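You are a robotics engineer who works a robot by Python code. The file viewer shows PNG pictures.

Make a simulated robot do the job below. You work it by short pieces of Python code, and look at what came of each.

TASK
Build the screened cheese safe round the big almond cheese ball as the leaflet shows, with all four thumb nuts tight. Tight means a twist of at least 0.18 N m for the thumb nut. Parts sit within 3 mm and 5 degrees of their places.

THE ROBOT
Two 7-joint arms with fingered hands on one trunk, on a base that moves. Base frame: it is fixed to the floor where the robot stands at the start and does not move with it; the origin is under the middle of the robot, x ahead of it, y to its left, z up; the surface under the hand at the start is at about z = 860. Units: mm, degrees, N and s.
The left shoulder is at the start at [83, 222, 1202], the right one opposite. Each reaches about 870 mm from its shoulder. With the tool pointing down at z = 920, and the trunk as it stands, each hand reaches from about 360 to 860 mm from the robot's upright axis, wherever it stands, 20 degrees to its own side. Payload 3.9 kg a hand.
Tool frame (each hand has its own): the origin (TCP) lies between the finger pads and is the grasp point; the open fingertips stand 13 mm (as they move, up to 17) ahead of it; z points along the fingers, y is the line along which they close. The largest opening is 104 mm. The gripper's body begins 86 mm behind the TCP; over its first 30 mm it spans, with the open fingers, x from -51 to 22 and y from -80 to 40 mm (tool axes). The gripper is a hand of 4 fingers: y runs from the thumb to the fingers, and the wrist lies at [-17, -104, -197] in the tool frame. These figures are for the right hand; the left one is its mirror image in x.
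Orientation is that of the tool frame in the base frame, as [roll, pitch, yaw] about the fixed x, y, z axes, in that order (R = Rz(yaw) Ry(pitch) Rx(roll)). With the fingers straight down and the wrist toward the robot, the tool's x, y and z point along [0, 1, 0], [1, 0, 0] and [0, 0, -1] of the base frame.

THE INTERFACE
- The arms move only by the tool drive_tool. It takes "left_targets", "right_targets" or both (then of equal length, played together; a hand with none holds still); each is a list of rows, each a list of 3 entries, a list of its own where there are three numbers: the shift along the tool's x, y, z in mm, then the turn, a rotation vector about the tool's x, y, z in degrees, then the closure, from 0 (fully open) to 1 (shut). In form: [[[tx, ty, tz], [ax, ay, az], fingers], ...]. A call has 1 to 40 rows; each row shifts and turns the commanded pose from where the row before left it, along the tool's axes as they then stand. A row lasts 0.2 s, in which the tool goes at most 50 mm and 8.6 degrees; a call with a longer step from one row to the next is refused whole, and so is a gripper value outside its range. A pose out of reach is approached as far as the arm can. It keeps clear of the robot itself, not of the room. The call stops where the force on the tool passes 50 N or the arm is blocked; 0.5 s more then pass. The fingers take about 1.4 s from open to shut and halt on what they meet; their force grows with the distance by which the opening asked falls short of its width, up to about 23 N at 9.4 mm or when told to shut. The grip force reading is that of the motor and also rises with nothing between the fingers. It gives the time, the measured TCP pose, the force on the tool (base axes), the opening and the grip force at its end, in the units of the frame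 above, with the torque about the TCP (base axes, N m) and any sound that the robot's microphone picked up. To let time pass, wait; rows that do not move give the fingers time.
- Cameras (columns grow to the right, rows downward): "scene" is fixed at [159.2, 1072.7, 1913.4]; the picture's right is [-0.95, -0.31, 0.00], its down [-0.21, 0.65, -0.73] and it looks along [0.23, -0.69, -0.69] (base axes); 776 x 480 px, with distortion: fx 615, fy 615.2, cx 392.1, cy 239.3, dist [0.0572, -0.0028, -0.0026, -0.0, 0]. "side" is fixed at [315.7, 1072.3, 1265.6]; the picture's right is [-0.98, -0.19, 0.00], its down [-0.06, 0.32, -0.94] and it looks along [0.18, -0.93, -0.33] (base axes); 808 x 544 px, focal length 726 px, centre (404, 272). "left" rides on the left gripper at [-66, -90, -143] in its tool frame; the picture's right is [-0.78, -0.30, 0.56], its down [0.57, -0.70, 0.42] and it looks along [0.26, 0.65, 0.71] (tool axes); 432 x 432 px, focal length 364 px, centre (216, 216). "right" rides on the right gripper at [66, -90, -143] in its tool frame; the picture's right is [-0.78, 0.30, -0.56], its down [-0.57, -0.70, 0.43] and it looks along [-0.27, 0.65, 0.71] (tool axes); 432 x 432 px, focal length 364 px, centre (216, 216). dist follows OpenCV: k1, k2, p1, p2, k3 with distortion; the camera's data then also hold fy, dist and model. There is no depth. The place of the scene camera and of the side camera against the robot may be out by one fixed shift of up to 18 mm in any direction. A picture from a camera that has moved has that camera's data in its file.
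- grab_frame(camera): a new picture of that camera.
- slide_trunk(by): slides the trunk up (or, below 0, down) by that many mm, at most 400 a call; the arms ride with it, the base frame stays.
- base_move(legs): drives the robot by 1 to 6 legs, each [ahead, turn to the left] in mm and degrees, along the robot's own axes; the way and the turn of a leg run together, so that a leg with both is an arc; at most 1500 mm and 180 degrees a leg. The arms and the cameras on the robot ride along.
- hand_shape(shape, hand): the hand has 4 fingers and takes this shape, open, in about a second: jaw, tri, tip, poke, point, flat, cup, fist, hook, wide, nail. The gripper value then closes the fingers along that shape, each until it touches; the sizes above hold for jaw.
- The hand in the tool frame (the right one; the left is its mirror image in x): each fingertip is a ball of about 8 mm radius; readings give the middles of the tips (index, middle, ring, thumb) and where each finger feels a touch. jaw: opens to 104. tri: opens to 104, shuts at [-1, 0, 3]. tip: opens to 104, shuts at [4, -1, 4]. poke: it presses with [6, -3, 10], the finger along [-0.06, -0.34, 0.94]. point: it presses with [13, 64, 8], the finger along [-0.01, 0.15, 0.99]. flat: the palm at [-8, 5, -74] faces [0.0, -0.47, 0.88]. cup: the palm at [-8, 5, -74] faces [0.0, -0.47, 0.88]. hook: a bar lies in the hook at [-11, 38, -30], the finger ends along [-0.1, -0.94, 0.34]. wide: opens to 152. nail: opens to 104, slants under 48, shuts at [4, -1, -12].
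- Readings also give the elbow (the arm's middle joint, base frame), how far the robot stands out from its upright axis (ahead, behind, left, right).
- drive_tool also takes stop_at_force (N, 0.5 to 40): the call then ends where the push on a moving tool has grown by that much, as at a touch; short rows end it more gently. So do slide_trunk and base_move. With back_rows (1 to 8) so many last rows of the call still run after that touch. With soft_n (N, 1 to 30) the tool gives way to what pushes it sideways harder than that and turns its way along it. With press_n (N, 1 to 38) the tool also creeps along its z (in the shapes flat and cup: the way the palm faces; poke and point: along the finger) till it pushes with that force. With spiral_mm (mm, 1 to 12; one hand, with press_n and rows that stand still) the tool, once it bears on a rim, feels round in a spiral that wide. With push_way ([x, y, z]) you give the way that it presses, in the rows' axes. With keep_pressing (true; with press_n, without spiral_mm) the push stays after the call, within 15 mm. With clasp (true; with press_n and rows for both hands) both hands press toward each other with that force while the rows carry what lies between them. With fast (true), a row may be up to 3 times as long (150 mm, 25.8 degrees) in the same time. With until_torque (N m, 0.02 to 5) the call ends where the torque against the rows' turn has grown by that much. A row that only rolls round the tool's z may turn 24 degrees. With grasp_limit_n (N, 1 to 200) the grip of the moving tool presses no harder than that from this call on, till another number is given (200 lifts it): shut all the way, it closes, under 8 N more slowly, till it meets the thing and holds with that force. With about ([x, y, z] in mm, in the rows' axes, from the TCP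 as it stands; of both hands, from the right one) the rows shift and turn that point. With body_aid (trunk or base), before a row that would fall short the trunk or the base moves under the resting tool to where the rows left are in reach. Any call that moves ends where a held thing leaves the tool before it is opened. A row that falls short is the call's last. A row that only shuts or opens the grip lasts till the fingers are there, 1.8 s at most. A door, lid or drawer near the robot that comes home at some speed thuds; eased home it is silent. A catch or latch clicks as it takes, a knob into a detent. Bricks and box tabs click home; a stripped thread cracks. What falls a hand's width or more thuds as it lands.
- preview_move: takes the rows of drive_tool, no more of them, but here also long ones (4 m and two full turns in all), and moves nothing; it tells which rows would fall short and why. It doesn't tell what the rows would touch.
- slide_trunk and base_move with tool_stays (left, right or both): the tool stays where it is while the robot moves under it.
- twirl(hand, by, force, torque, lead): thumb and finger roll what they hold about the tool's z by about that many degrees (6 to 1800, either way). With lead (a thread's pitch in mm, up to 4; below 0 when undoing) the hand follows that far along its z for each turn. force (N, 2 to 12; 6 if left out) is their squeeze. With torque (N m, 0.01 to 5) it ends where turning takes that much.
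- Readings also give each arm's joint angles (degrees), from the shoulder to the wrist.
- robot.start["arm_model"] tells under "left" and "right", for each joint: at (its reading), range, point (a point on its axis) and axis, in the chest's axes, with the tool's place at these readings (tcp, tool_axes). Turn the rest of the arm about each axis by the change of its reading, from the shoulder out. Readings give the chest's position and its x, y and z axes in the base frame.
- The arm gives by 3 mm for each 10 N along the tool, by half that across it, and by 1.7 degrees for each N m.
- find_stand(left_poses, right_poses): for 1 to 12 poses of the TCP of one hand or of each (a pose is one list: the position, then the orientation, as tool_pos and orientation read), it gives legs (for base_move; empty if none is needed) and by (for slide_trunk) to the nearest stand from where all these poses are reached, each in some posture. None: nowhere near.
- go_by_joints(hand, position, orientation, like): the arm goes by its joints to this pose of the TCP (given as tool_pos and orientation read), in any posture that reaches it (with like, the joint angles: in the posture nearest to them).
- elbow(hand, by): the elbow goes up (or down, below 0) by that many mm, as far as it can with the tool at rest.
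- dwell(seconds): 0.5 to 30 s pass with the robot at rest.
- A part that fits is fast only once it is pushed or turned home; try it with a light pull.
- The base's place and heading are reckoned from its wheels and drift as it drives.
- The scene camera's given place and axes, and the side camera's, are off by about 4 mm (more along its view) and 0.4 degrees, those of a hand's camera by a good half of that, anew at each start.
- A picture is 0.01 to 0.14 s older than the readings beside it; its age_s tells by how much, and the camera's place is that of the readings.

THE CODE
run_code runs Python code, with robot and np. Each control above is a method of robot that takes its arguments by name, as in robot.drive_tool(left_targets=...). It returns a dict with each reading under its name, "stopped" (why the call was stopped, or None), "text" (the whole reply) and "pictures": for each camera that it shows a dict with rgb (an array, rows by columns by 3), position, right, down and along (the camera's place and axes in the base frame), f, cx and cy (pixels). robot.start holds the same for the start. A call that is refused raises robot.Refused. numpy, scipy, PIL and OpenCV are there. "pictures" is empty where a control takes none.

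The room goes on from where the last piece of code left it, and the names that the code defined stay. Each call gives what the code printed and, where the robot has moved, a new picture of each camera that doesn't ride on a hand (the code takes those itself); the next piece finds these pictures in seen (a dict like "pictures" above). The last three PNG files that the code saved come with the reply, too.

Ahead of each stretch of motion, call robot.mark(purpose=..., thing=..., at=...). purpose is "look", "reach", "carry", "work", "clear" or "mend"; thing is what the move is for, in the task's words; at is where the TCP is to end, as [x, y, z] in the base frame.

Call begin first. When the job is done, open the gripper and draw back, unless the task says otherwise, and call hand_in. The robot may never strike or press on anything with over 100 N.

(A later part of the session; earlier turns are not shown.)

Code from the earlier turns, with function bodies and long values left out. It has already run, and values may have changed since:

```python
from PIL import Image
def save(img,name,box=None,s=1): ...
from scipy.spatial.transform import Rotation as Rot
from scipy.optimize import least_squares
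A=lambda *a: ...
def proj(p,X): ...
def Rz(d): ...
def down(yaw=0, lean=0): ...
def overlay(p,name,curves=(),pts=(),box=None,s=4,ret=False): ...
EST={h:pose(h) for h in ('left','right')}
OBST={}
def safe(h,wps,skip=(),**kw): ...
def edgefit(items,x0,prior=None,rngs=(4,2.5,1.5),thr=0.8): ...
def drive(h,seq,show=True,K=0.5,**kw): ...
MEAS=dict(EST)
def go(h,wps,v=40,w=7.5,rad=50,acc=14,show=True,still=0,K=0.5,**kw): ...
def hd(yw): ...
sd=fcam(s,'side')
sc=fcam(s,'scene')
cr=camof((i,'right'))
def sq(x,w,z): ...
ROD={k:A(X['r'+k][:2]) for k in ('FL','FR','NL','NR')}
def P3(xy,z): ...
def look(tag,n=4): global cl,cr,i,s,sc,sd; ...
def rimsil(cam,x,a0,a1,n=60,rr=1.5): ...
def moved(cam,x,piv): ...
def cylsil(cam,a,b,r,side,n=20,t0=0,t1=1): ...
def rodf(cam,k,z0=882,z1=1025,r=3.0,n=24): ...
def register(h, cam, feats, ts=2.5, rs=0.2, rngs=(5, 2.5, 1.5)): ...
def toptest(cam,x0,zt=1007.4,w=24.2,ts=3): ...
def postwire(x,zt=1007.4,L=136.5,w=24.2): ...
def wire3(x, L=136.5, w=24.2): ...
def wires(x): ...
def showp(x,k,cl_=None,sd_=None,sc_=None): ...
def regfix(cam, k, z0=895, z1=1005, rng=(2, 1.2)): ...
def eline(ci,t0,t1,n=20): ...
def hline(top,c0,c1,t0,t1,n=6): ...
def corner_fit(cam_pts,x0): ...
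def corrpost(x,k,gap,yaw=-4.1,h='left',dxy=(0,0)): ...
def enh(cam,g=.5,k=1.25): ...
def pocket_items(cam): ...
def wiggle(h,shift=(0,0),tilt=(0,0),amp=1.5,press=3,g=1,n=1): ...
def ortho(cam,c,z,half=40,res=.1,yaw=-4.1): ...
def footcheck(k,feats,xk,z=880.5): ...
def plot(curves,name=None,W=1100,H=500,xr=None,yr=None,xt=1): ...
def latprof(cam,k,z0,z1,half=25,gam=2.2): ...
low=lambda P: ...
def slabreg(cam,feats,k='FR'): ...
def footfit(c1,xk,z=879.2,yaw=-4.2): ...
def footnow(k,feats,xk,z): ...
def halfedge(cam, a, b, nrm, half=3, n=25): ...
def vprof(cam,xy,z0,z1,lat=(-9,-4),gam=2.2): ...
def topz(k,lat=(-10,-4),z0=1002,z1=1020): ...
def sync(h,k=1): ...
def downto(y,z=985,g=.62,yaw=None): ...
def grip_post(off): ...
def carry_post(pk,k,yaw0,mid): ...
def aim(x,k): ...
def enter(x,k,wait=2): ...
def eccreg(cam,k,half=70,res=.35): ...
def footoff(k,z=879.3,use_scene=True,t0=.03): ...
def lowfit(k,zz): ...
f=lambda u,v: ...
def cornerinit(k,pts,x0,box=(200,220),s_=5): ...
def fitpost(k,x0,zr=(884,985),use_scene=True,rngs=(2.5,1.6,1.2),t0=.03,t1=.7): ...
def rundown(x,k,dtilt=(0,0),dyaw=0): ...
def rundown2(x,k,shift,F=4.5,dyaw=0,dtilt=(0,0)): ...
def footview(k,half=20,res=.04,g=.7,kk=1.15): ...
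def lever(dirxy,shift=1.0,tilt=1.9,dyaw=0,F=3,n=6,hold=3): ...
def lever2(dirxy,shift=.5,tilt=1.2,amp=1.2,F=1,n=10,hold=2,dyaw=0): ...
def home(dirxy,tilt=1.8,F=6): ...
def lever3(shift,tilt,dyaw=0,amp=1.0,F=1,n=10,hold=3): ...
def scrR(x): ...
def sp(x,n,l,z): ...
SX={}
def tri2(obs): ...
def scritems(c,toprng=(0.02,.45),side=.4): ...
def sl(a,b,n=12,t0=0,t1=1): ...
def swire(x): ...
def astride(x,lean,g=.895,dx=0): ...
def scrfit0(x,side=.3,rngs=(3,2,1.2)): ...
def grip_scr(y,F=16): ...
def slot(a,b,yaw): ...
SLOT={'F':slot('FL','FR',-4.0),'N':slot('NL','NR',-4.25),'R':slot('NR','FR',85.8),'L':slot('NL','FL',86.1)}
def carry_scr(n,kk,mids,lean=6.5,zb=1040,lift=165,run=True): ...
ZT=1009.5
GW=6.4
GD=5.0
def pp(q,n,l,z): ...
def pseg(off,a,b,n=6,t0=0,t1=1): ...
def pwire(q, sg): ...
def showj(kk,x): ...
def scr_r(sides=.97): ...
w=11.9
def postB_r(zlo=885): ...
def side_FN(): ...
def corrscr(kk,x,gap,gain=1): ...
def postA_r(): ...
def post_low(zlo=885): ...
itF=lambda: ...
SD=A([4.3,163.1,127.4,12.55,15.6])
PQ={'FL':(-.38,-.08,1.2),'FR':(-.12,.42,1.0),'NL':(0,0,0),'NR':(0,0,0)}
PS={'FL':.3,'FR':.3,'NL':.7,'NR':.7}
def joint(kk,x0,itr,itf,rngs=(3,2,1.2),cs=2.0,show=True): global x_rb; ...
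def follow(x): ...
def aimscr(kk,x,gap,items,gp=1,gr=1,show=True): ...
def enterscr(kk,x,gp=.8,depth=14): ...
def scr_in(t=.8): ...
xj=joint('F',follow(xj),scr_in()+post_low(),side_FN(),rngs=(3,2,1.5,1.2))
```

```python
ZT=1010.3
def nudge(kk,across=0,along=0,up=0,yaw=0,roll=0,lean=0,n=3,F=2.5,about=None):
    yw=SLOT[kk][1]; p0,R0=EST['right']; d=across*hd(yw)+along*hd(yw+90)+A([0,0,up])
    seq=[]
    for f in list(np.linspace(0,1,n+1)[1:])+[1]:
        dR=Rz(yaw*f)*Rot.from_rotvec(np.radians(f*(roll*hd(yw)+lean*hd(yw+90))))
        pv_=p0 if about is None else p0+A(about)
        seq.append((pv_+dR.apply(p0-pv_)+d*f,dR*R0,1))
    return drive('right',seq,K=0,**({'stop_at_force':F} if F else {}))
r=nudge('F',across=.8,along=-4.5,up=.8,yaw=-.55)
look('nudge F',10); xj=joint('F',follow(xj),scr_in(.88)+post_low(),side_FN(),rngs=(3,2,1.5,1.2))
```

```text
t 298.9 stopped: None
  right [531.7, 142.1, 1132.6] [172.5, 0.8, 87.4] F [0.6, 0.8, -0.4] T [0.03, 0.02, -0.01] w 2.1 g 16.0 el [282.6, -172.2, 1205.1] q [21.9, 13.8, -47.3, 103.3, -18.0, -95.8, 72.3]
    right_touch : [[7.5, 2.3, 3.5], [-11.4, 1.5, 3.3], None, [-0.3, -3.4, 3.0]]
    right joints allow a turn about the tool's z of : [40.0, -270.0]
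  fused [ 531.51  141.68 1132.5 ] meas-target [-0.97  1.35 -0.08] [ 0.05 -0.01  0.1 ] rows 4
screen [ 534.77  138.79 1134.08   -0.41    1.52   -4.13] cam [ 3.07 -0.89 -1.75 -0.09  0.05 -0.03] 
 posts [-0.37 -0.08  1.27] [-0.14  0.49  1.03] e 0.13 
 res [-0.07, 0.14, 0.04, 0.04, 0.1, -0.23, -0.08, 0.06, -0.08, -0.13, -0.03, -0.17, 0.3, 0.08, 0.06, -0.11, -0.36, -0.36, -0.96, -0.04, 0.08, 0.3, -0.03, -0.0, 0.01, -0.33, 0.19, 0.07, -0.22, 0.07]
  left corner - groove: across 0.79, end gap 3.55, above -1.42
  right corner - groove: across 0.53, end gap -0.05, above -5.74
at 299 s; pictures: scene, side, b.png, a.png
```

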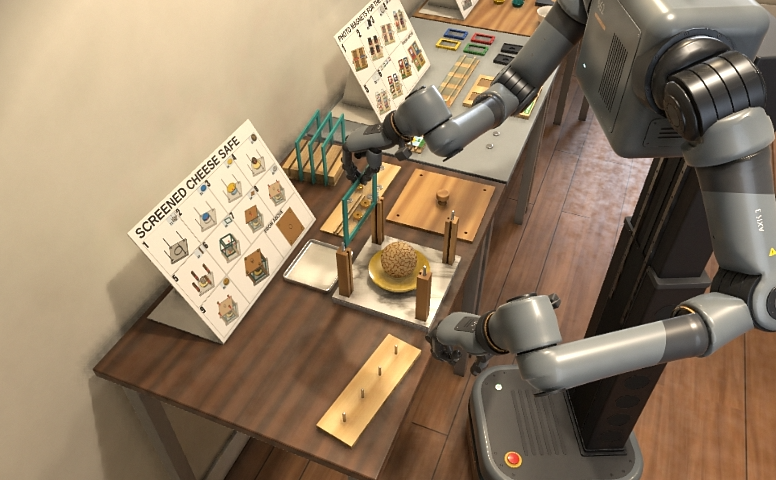

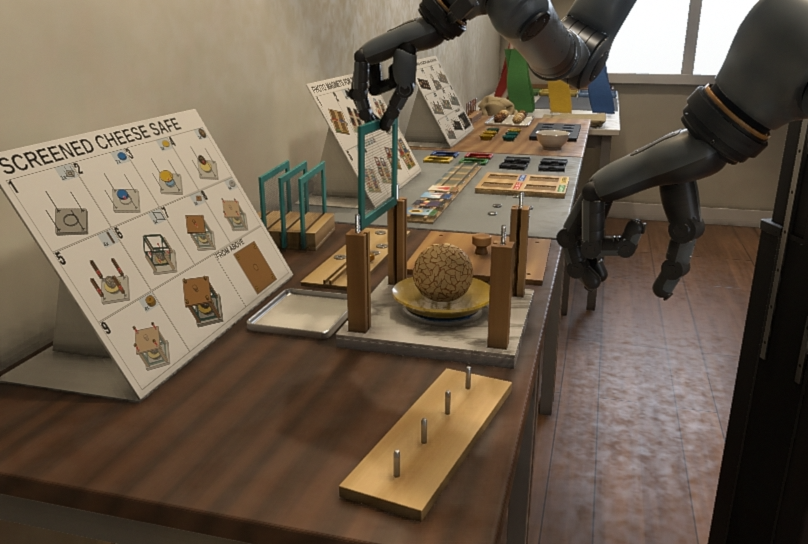

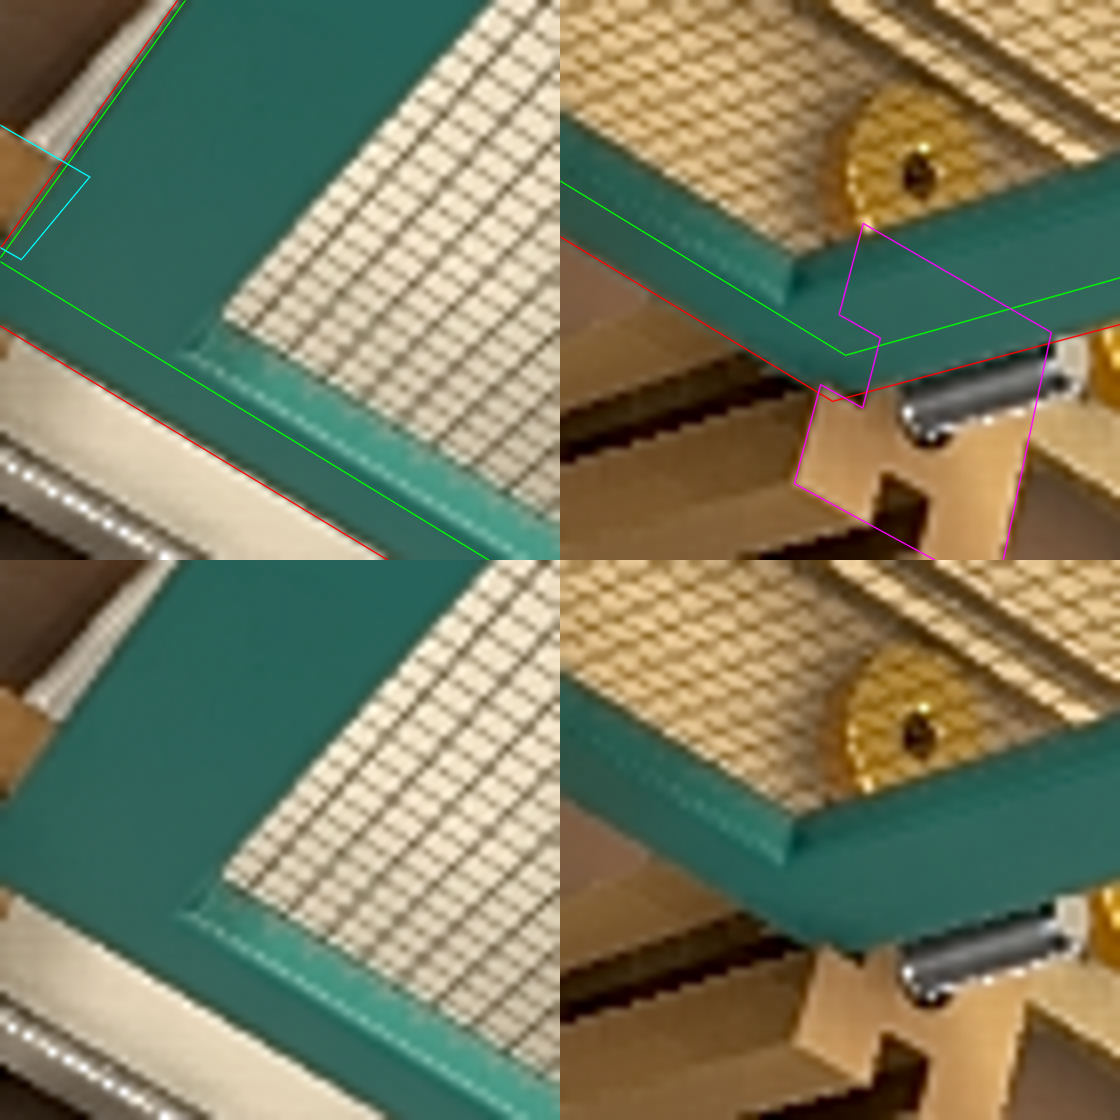

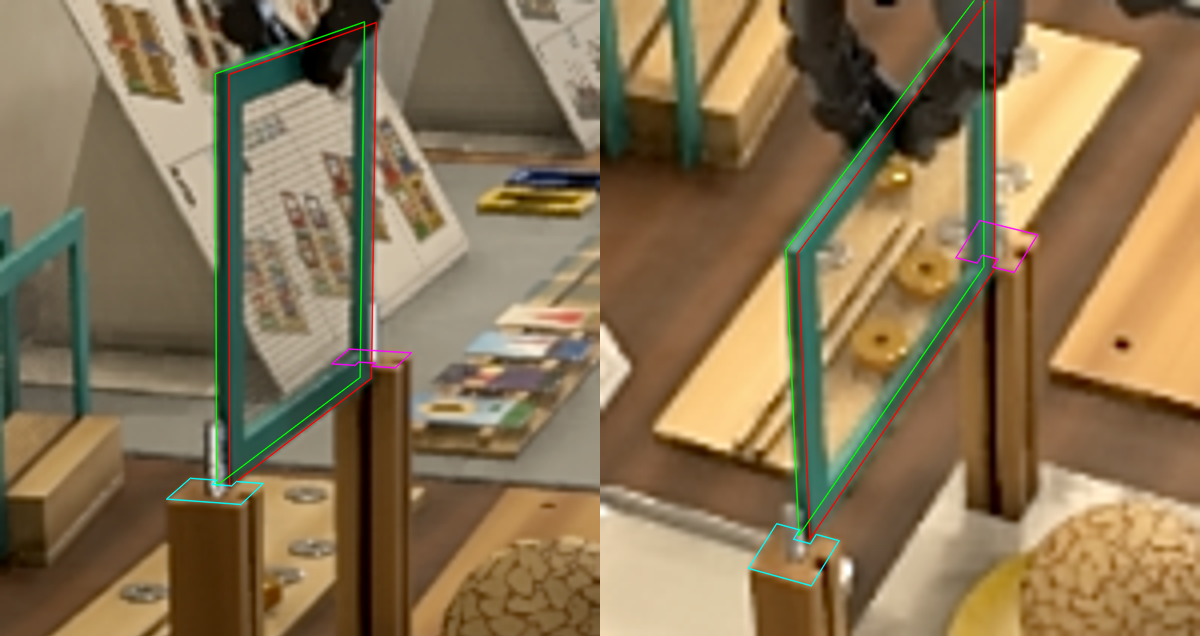

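```python
def slidedown(kk,x,F=4):
    c_,yw,a_,b_=SLOT[kk]; p0,R0=EST['right']; gl,gr=pp(x[17:20],0,-(11.9-GD),ZT),pp(x[20:23],0,(11.9-GD),ZT)
    d=((gl+gr)/2-x[:3])*A([1,1,0]); H=x[2]-(879.2+SD[2]); slidedown.z=MEAS['right'][0][2]-H
    rv=np.radians(-x[4]*hd(yw)-x[3]*hd(yw+90)); print('shift',d,'H',H)
    zs=np.r_[2,5,np.linspace(9,H-7,int((H-16)/5)+2),H-3.5,H-1,H+1,H+3,H+5,H+7]
    seq=[(p0+d*min(1,z/18)-A([0,0,z]),Rot.from_rotvec(rv*min(1,z/18))*R0,1) for z in zs]
    r=drive('right',seq,K=0,stop_at_force=F); print('above seat',MEAS['right'][0][2]-slidedown.z); look('down '+kk,8); return r
r=slidedown('F',xj)
xs=np.r_[SLOT['F'][0][:2],1006.6,0,0,-4,SD]
overlay(enh(sd,.7,1.15),'a.png',swire(xs)[:2],box=(330,170,450,350),s=5.5)
save(enh(cr,.7,1.15)['rgb'],'b.png',s=2.2)
```

```text
shift [ 0.6  5.1 -0. ] H 127.47630590180404
t 305.6 stopped: stopped in row 31 (right hand): the force on the tool changed by as much as was asked; the commanded pose now lies on the row's line, as far along as the tool got
  right [534.1, 145.4, 1005.2] [172.9, 2.7, 87.3] F [0.0, -1.3, 1.3] T [0.02, 0.02, -0.03] w 1.8 g 16.1 el [265.8, -173.9, 1197.5] q [19.3, 12.5, -53.1, 84.6, -21.4, -80.6, 82.6]
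    right_touch : [[8.8, 3.3, 2.9], [-11.1, 2.0, 3.2], None, [0.4, -1.9, 3.1]]
    right joints allow a turn about the tool's z of : [40.0, -250.0]
    stopped in row 31 (right hand) : the force on the tool changed by as much as was asked; the commanded pose now lies on the row's line, as far along as the tool got
  fused [ 533.47  146.03 1004.48] meas-target [0.36 0.55 6.37] [-0.29  0.03  0.07] rows 32
above seat -0.5473899514219056
at 306 s; pictures: scene, side, a.png, b.png
```

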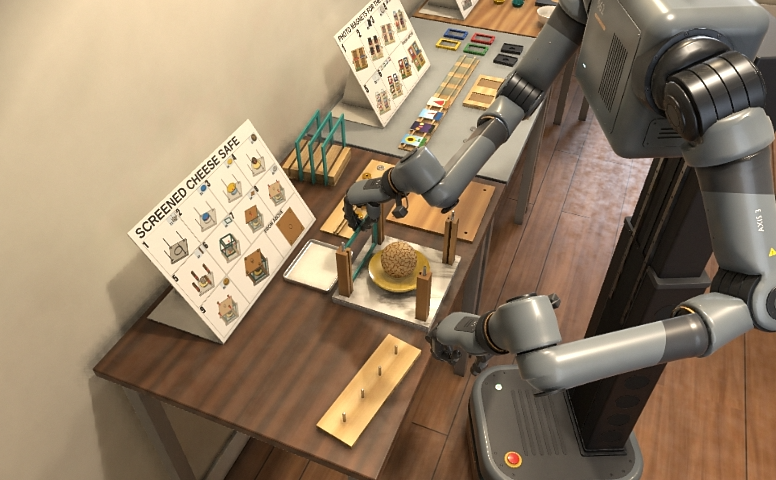

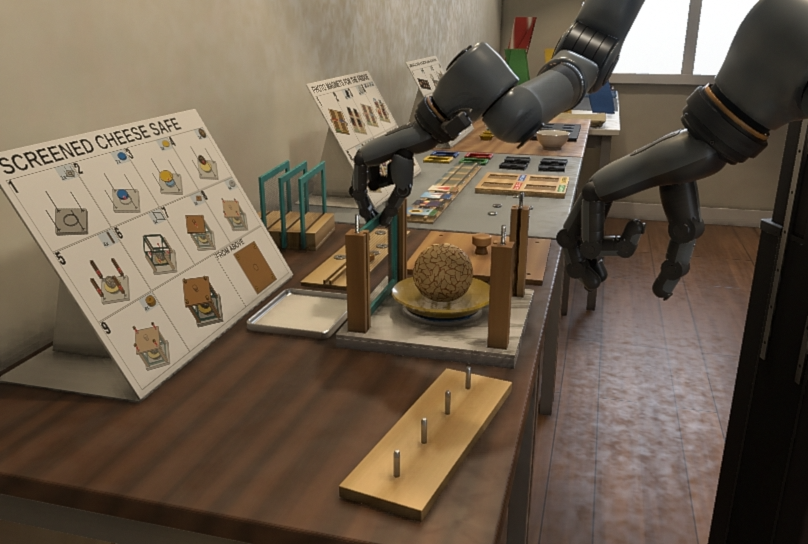

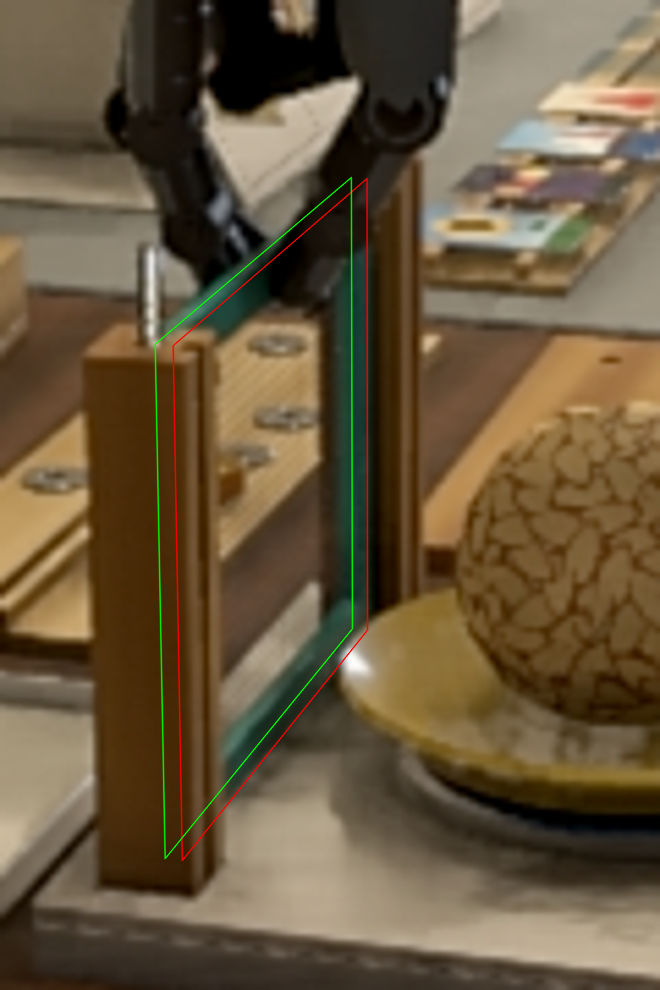

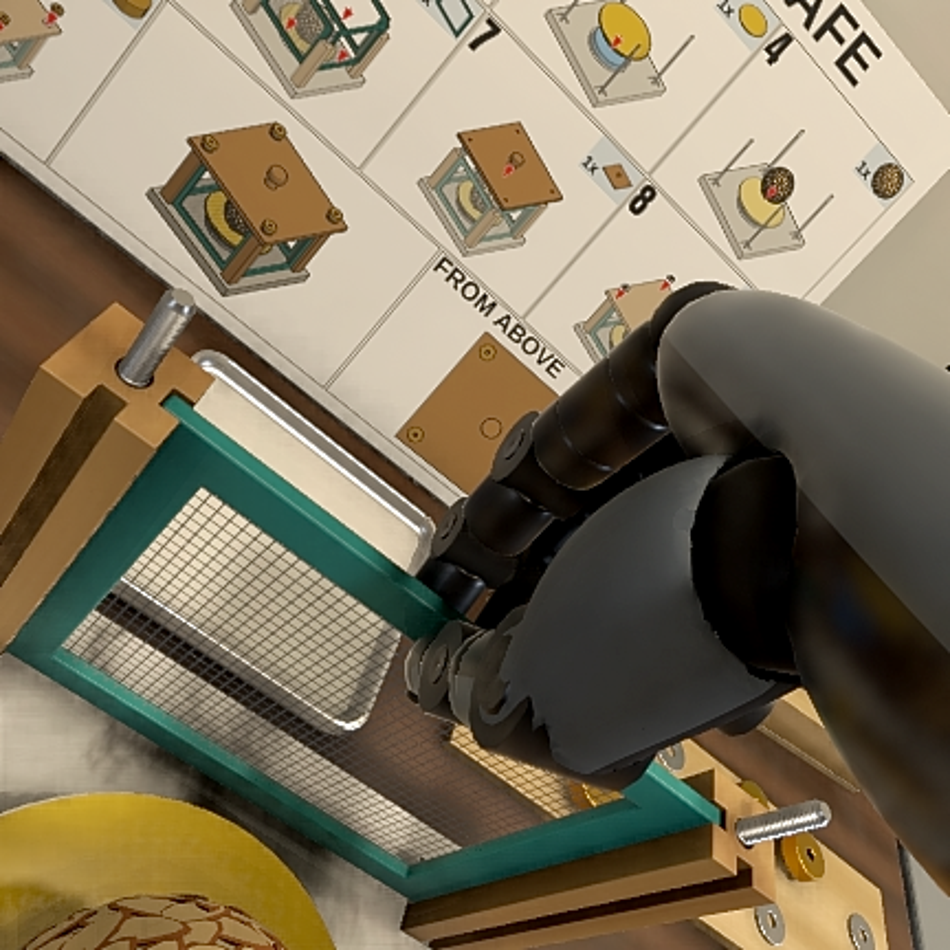

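```python
def leave_scr(kk,n,mids,g=.86,hover=1025):
    c_,yw,a_,b_=SLOT[kk]; p0,R0=EST['right']
    robot.mark(purpose='clear',thing='screen',at=(p0+A([0,0,70])).round().tolist())
    pr=p0+A([0,0,.8]); r=drive('right',[(pr,R0,.92),(pr,R0,g)],K=0,show=False)
    OBST['scr'+kk]=(P3(ROD[a_],1000),P3(ROD[b_],1000),8)
    Rs=down(2.2,6.5); t1=P3(SX[n],hover)+Rs.apply([1.3,0,0])+A([-1.3,0,0])
    wps=[(pr+A([0,0,75]),down(yw,6.5),g)]+[(A(m),down(yy,6.5),g) for m,yy in mids]+[(t1+A([-8,5,25]),Rs,g),(t1,Rs,g)]
    kw=dict(v=42,acc=12,rad=30)
    if safe('right',wps,**kw):
        robot.mark(purpose='reach',thing='screen',at=P3(SX[n],992).round().tolist())
        r=go('right',wps,still=1,K=0,**kw); look('hover s%d'%n,6)
        it=scritems(cr,side=.35)[:7]
        y,e=edgefit([(c,(lambda f:lambda y:f(np.r_[y,SD]))(f)) for c,f in it],np.r_[SX[n][0]-1.2,SX[n][1]+.5,995.3,0,0,2.2],prior=lambda y:A([y[4]/.1,y[3]/.5,(y[2]-995.3)/.6]),rngs=(4,3,2,1.2)); y=np.r_[y,SD]
        print(y[:6].round(2).tolist(),round(e,2),edgefit.sd.round(2).tolist()); overlay(enh(cr,.7,1.15),'b.png',swire(y),box=(0,170,310,432),s=3.2); return y
y=leave_scr('F',2,[((680,-70,1090),0)])
```

```text
check ({'upper': (243, 'rodNR'), 'fore': (119, 'rodNR'), 'hand': (87, 'scrF'), 'cam': (101, 'rodNL')}, np.float64(0.1), array([ 28.,  41., -27.,  59.,  25., -38.,  38.])) every row is in reach
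t 311.0 stopped: None
  right [811.4, -196.5, 1025.0] [173.6, -0.2, 92.1] F [0.0, 0.5, -0.4] T [0.01, -0.03, 0.0] w 15.5 g 0.1 el [351.6, -284.4, 1276.8] q [27.4, 41.5, -26.1, 59.4, 25.2, -38.4, 37.2]
    right joints allow a turn about the tool's z of : [70.0, -30.0]
  fused [ 810.69 -195.48 1024.43] meas-target [-0.47 -1.68 -0.57] [ 0.32  0.12 -0.13] rows 18
[810.26, -194.36, 995.13, -0.34, 0.0, 2.34] 0.17 [0.19, 0.08, 0.33, 0.41, 0.05, 0.11]
at 311 s; pictures: scene, side, b.png
```

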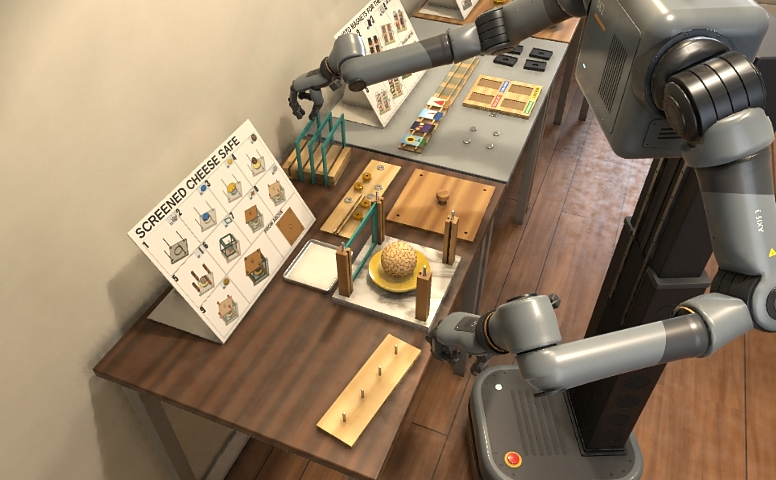

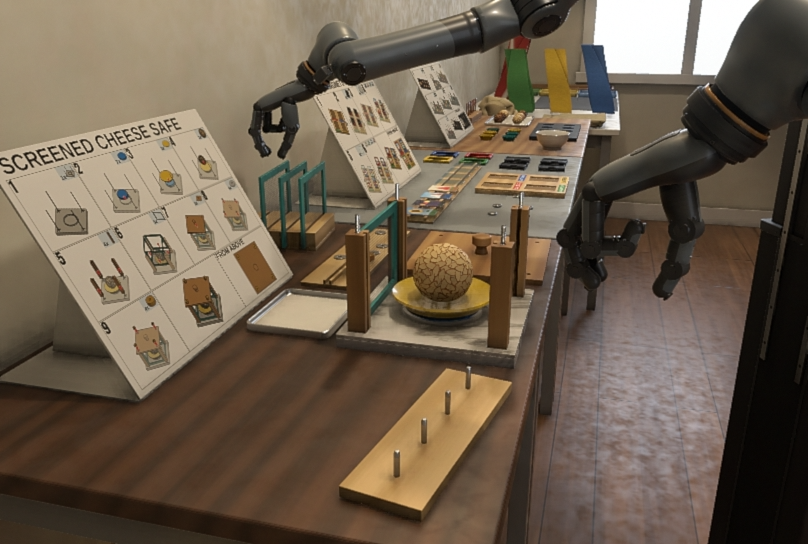

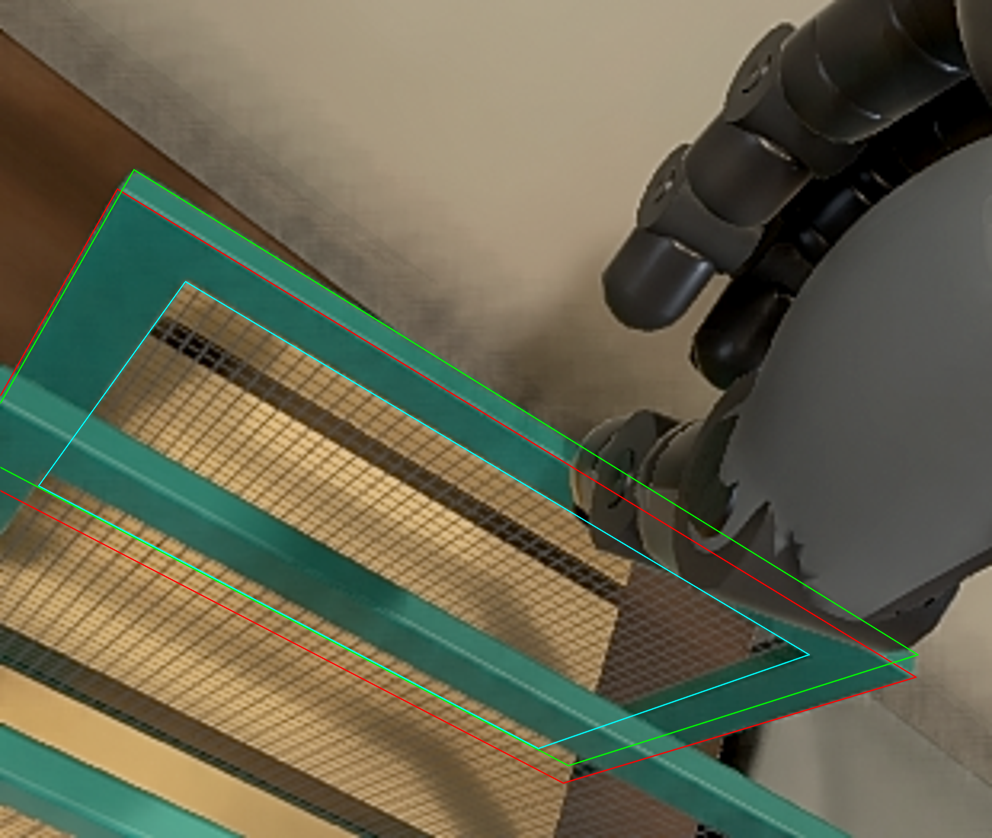

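```python
y=astride(y,6.5,g=.875,dx=.3)
o=MEAS['right'][1].inv().apply(sp(y,0,0,-6)-MEAS['right'][0])
if abs(o[1])<3 and abs(o[2]-3.2)<2: 
    y=grip_scr(y,F=22)
    for kk,mids in (('R',[((690,-160,1185),15),((540,-30,1190),60)]),('L',[((690,-160,1185),15),((520,80,1190),60)])):
        carry_scr(2,kk,mids,run=False)
```

```text
t 313.0 stopped: None
  right [810.6, -192.0, 993.9] [173.4, 0.2, 92.7] F [-0.5, 0.3, 0.9] T [0.02, 0.02, 0.0] w 12.2 g 0.1 el [352.6, -269.8, 1274.6] q [28.9, 38.0, -27.6, 52.0, 23.2, -33.3, 37.0]
    right joints allow a turn about the tool's z of : [60.0, -20.0]
  fused [ 810.37 -191.53  993.55] meas-target [-0.11  1.52  1.21] [-0.2  -0.1   0.33] rows 9
[810.89, -194.19, 995.32, -0.13, 0.02, 2.32] 0.15 [0.19, 0.07, 0.25, 0.29, 0.06, 0.1] rail middle in tool [-2.7 -0.1  4.3] [[7.9, 14.0, 3.7], [-10.8, 13.8, 5.0], [-30.1, -7.1, -53.4], [0.8, -15.6, 3.4]]
t 314.7 stopped: None
  right [810.5, -192.0, 993.5] [173.4, 0.3, 92.6] F [-0.4, -0.5, 0.8] T [-0.03, -0.02, 0.06] w 3.3 g 21.7 el [355.2, -268.2, 1272.5] q [28.9, 38.0, -27.6, 52.0, 23.3, -33.3, 36.9]
    left_mean force : [-0.03, 0.11, -0.02]
    right_mean force : [-0.03, 0.15, 0.15]
    right_touch : [[7.9, 2.5, 1.4], [-11.4, 2.1, 3.3], None, [-0.3, -1.2, 2.7]]
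    right joints allow a turn about the tool's z of : [60.0, -20.0]
  fused [ 810.26 -191.53  993.17] meas-target [-0.24  1.51  0.83] [-0.25 -0.09  0.3 ] rows 4
[[6.5, 7.6, 2.5], [-10.5, 7.9, 4.7], [-29.6, -6.7, -56.5], [-0.4, -8.1, 1.9]]
[811.5, -194.2, 995.81, 0.03, 0.02, 1.75] 0.15 [0.29, 0.08, 0.5, 0.23, 0.07, 0.17] rail middle in tool [-2.7  0.7  3.5] [[6.5, 7.6, 2.5], [-10.5, 7.9, 4.7], [-29.6, -6.7, -56.5], [-0.4, -8.1, 1.9]]
check ({'upper': (329, 'other_upper'), 'fore': (146, 'scr4'), 'hand': (71, 'scr4'), 'cam': (109, 'scr4')}, np.float64(0.1), array([ 12.,  61., -31., 137.,  63., -56.,  -7.])) every row is in reach
check ({'upper': (322, 'rodNR'), 'fore': (146, 'scr4'), 'hand': (71, 'scr4'), 'cam': (108, 'scr4')}, np.float64(0.1), array([ 38.,  34., -51., 114.,  49., -61.,   5.])) every row is in reach
at 315 s; pictures: scene, side, b.png
```

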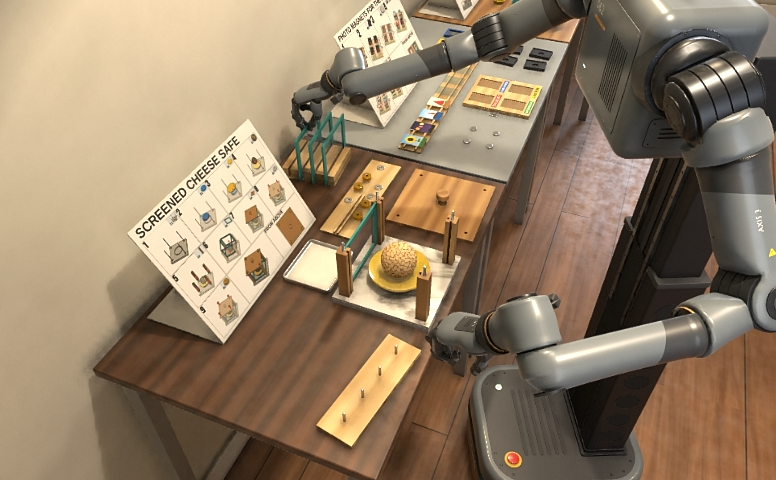

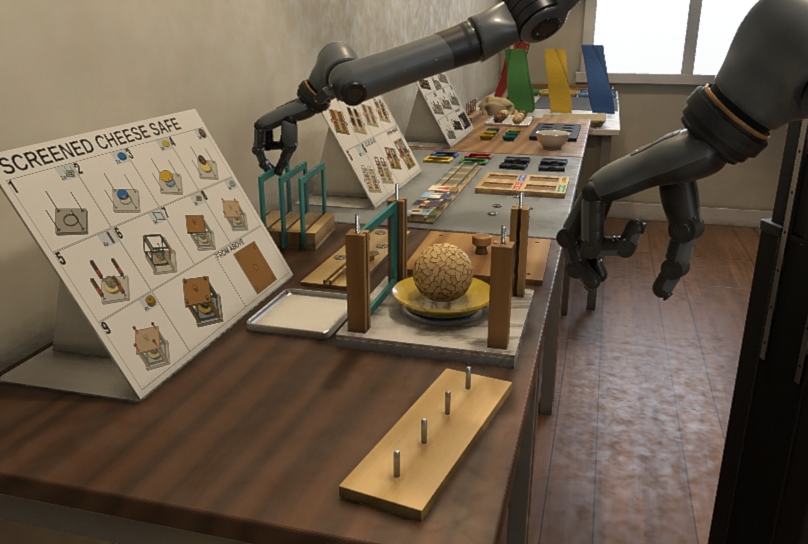

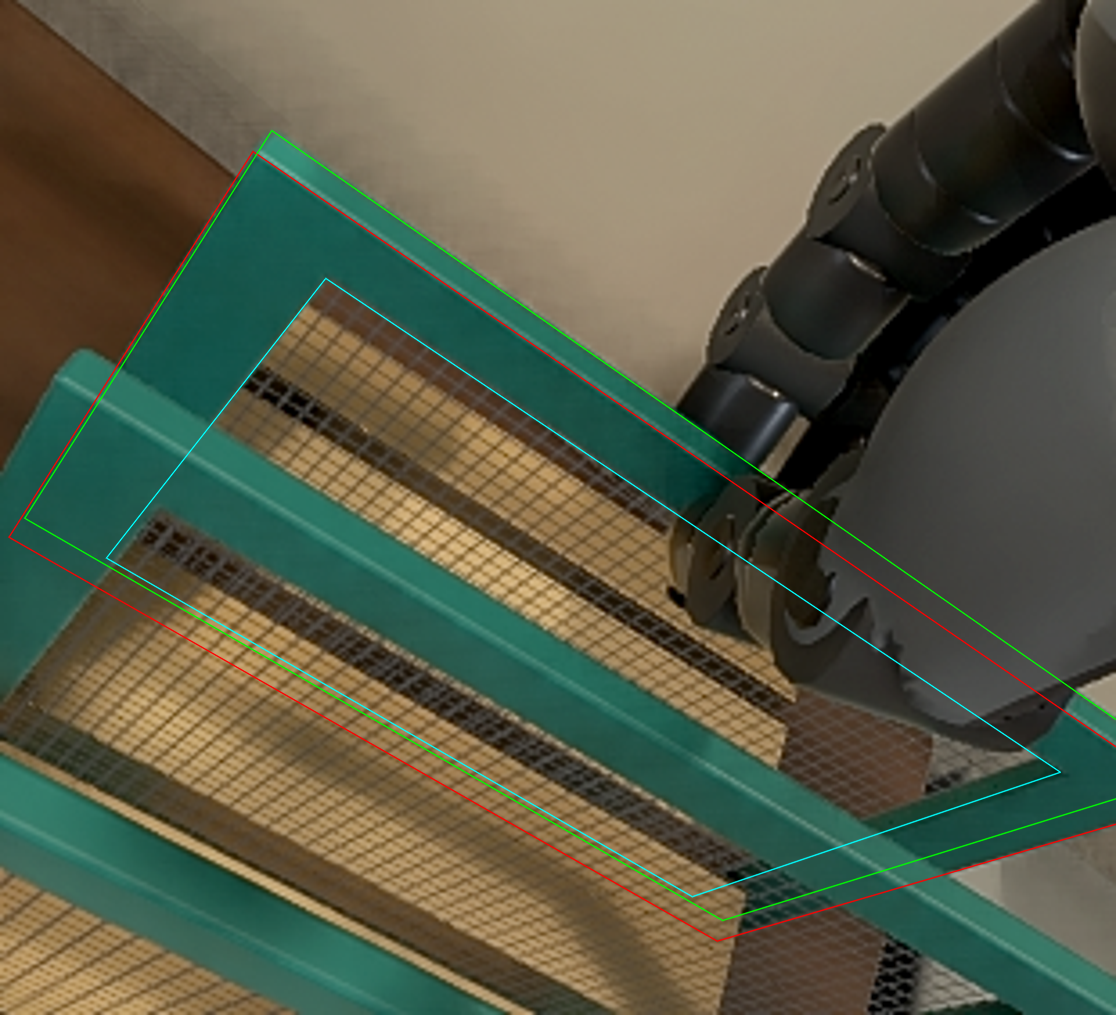

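```python
def carry_scr(n,kk,mids,lean=6.8,zb=1040,lift=165,run=True,dyaw=2):
    c_,yw,a_,b_=SLOT[kk]; p0,R0=EST['right']; Rf=down(yw+dyaw,lean); tg=P3(c_,zb+121.5)-Rf.apply([-2.3,0,3.3])-A([2,0,0])
    R1=down(2.2,lean); pv_=p0+R0.apply([0,0,3.3])
    wps=[(pv_+A([0,0,35])-R1.apply([0,0,3.3]),Rot.from_rotvec(.5*(R1*R0.inv()).as_rotvec())*R0,1),(pv_+A([0,0,lift])-R1.apply([0,0,3.3]),R1,1)]+[(A(m),down(yy,lean),1) for m,yy in mids]+[(tg+A([0,0,20]),Rf,1),(tg,Rf,1)]
    kw=dict(v=32,acc=7,rad=25,w=6.5)
    if safe('right',wps,skip=('scr%d'%n,),**kw) and run:
        robot.mark(purpose='carry',thing='screen',at=P3(c_,1004).round().tolist())
        r=go('right',wps,still=2,K=0,**kw); OBST.pop('scr%d'%n,None); look('over '+kk,10)
        p,R=MEAS['right']; x0=np.r_[p+R.apply([-2.3,0,3.3])+A([2,0,5]),0,0,yw,SD]
        ptops=[np.array(sq(np.r_[ROD[q],-4.1],24,ZT)) for q in ROD]
        overlay(enh(moved(cr,[2,0,0,0,0,0],p),.7,1.15),'b.png',swire(x0)+ptops,box=(0,130,330,432),s=3.5)
        o=[]
        for c,hw,hh,s_ in ((sd,90,90,3.5),(sc,63,63,5)):
            u=np.round(np.ravel(proj(c,sp(x0,0,0,-90)))); o.append(overlay(enh(c,.7,1.15),'',swire(x0),box=(u[0]-hw,u[1]-hh,u[0]+hw,u[1]+hh),s=s_,ret=True)[:630])
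        Image.fromarray(np.hstack(o)).save('a.png'); return x0
x0=carry_scr(2,'R',[((690,-160,1180),15),((540,-30,1185),60)])
```

```text
check ({'upper': (329, 'other_upper'), 'fore': (146, 'scr4'), 'hand': (71, 'scr4'), 'cam': (109, 'scr4')}, np.float64(0.2), array([ 12.,  62., -31., 137.,  66., -55., -10.])) every row is in reach
t 320.5 stopped: None
  right [433.8, 60.0, 1162.8] [173.3, 0.4, 178.1] F [-0.9, -0.1, 0.4] T [0.0, 0.02, 0.02] w 2.9 g 22.6 el [301.7, -386.5, 1323.5] q [11.9, 62.2, -32.1, 137.3, 64.8, -54.3, -10.2]
    left_mean force : [0.17, 0.03, 0.0]
    right_mean force : [0.27, 0.09, -0.1]
    right_touch : [[7.9, 4.4, 2.5], [-11.6, 1.1, 3.1], None, [-0.4, -2.1, 1.9]]
    right joints allow a turn about the tool's z of : [120.0, -200.0]
  fused [ 432.73   59.47 1162.84] meas-target [-2.14 -0.34 -1.94] [-0.15 -0.27  0.32] rows 28
at 321 s; pictures: scene, side, b.png, a.png
```

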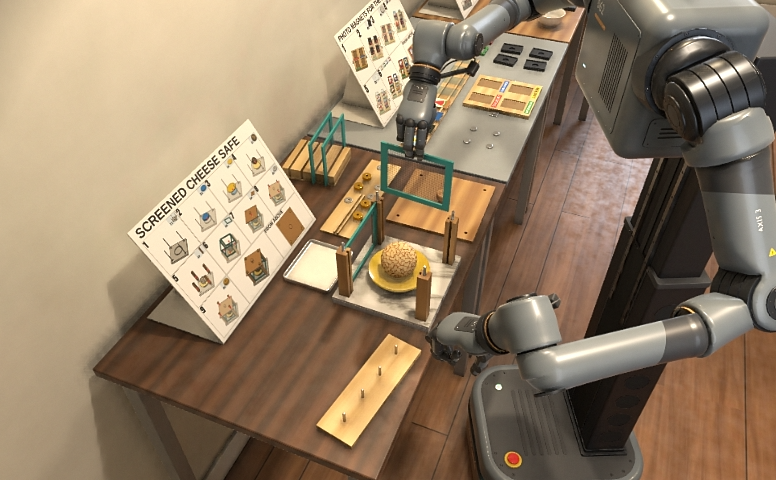

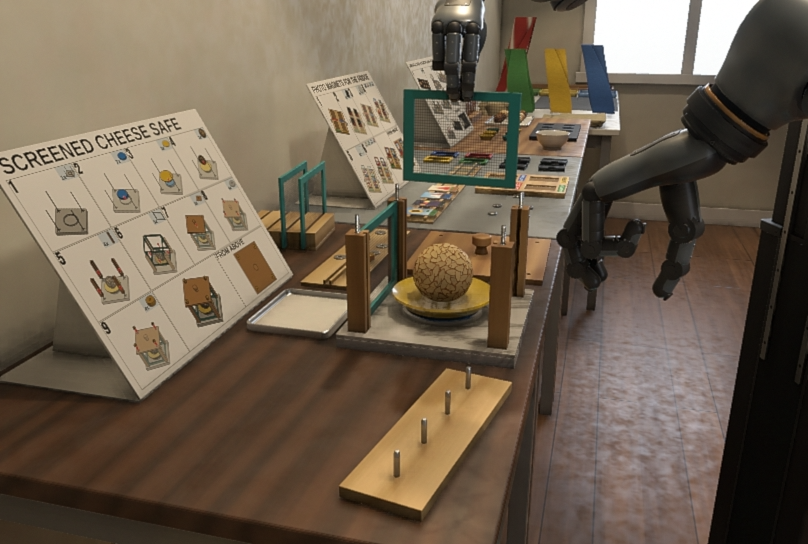

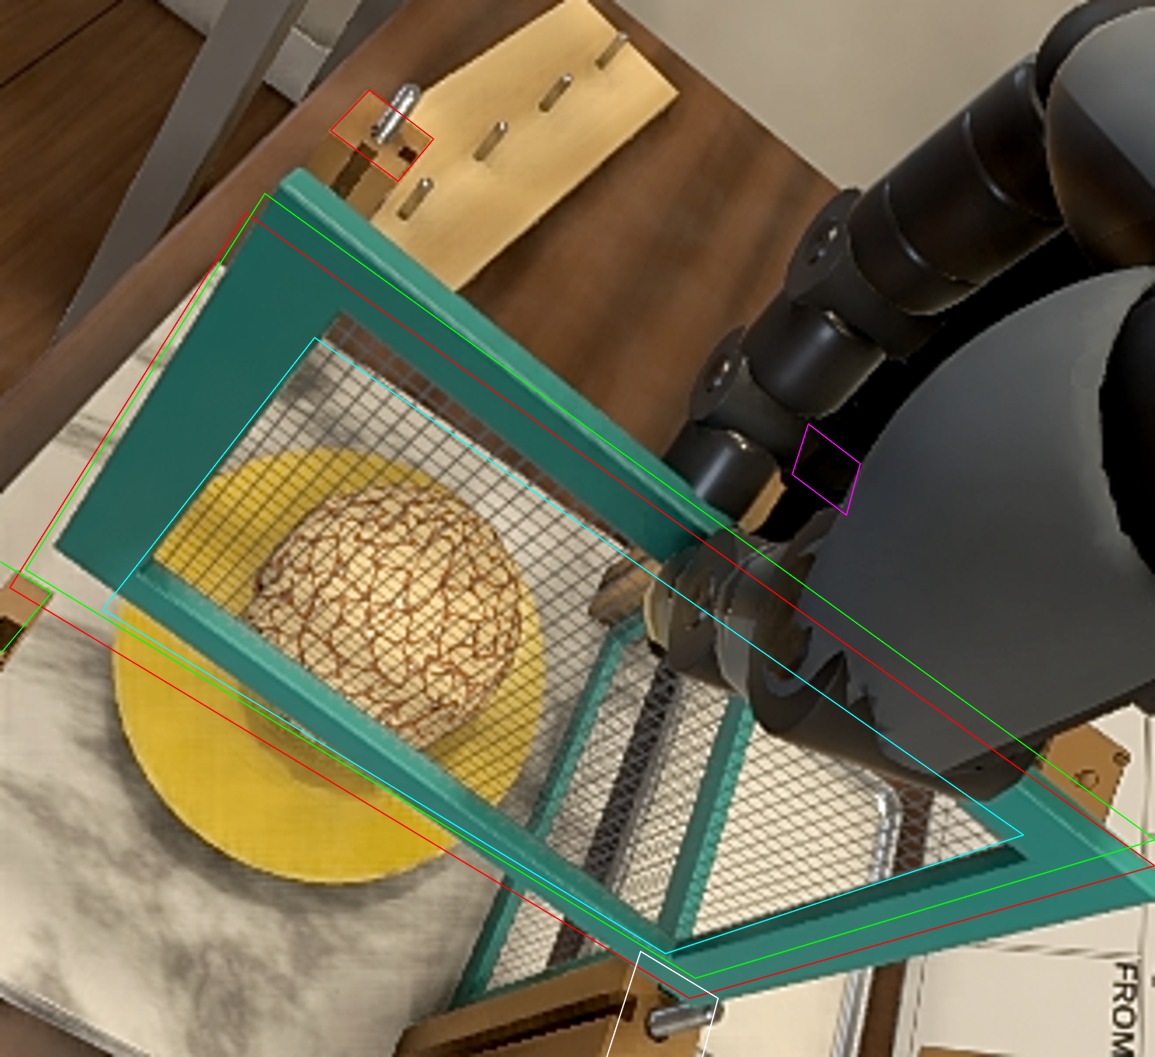

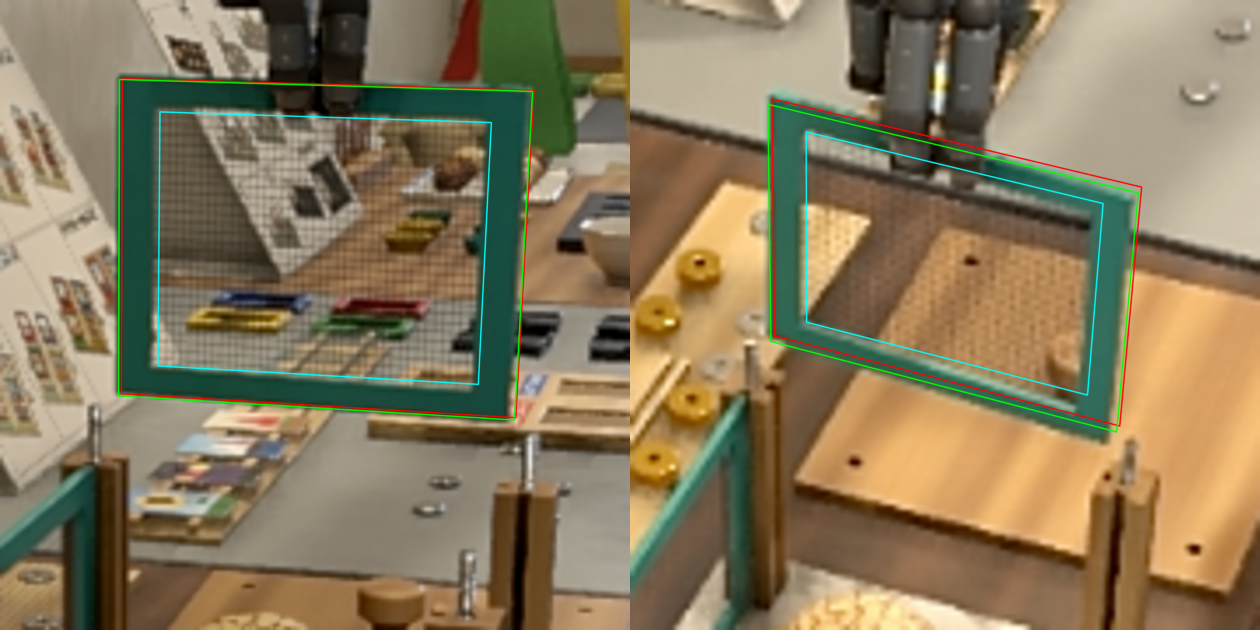

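```python
def cinit(x0,pts,box=(0,130),s_=3.5):
    c=moved(cr,[2,0,0,0,0,0],MEAS['right'][0])
    def res(y):
        x=np.r_[y,SD]; W=swire(x); return np.r_[np.concatenate([proj(c,W[a][b]).ravel()-(A(uv)/s_+A(box)) for (a,b),uv in pts.items()]),(y[:3]-x0[:3])/2]
    sol=least_squares(res,x0[:6]); print(sol.x.round(1),sol.fun.round(1)); return sol.x
def side_RL(ptop=.5):
    return [(sd,sl((1,1,0,0,0),(1,1,1,0,0),16,.03,.85)),(sd,sl((1,-1,0,0,0),(1,-1,1,0,0),16,.03,.85)),(sd,sl((1,1,1,0,0),(1,-1,1,0,0),16,.08,.92)),(sd,sl((1,1,0,1,1),(1,-1,0,1,1),8,.03,.3)),(sd,sl((1,1,0,1,1),(1,-1,0,1,1),8,.72,.97)),
            (sd,pseg(17,(w,w,ZT),(w,w,900),10,.03,ptop)),(sd,pseg(20,(-w,w,ZT),(-w,w,900),10,.03,ptop)),
            (sc,sl((1,1,1,0,0),(1,-1,1,0,0),16,.08,.92)),(sc,sl((-1,1,0,0,0),(-1,-1,0,0,0),8,.03,.35)),(sc,sl((-1,1,0,0,0),(-1,-1,0,0,0),8,.72,.97)),(sc,sl((1,-1,0,0,0),(1,-1,1,0,0),10,.05,.9))]
PQ['FR']=(-.15,.5,1.0); PS['FR']=.6
y0=cinit(x0,{(0,0):(280,190),(0,3):(55,545),(0,2):(697,1005),(2,0):(342,312)})
postA_hi=lambda:[pseg(17,(w,-w,ZT),(GW/2,-w,ZT),4,.2,.8),pseg(17,(w,-w,ZT),(w,-3.5,ZT),4,.2,.8)]
xj=joint('R',y0,scr_r()+postB_r()[:3]+[pseg(20,(-w,w,ZT),(-GW/2,w,ZT),3,.2,.6)]+postA_hi(),side_RL(),rngs=(4,3,2,1.2))
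```

```text
[ 437.9   59.8 1165.5   -2.2   -0.1   81.7] [-0.1 -0.7  0.4  0.4 -0.5 -0.2  0.   0.6  0.4 -0.   0.5]
screen [ 437.92   63.06 1165.92   -0.93   -0.28   81.84] cam [ 2.22  2.89  0.41 -0.81 -0.11  0.27] 
 posts [0.08 0.4  2.24] [-0.58  1.37  1.14] e 0.17 
 res [-0.15, 0.14, 0.08, -0.1, 0.05, -0.21, -0.06, 0.05, -0.01, 0.18, -0.04, -0.01, -0.43, -0.63, 0.02, -0.34, 0.35, -0.33, 0.58, 0.34, -0.62, 0.13, -0.06, -0.21, -0.1, -0.14]
  left corner - groove: across 9.83, end gap 1.38, above 27.83
  right corner - groove: across -1.95, end gap 2.16, above 28.64
at 321 s; pictures: b.png, a.png
```

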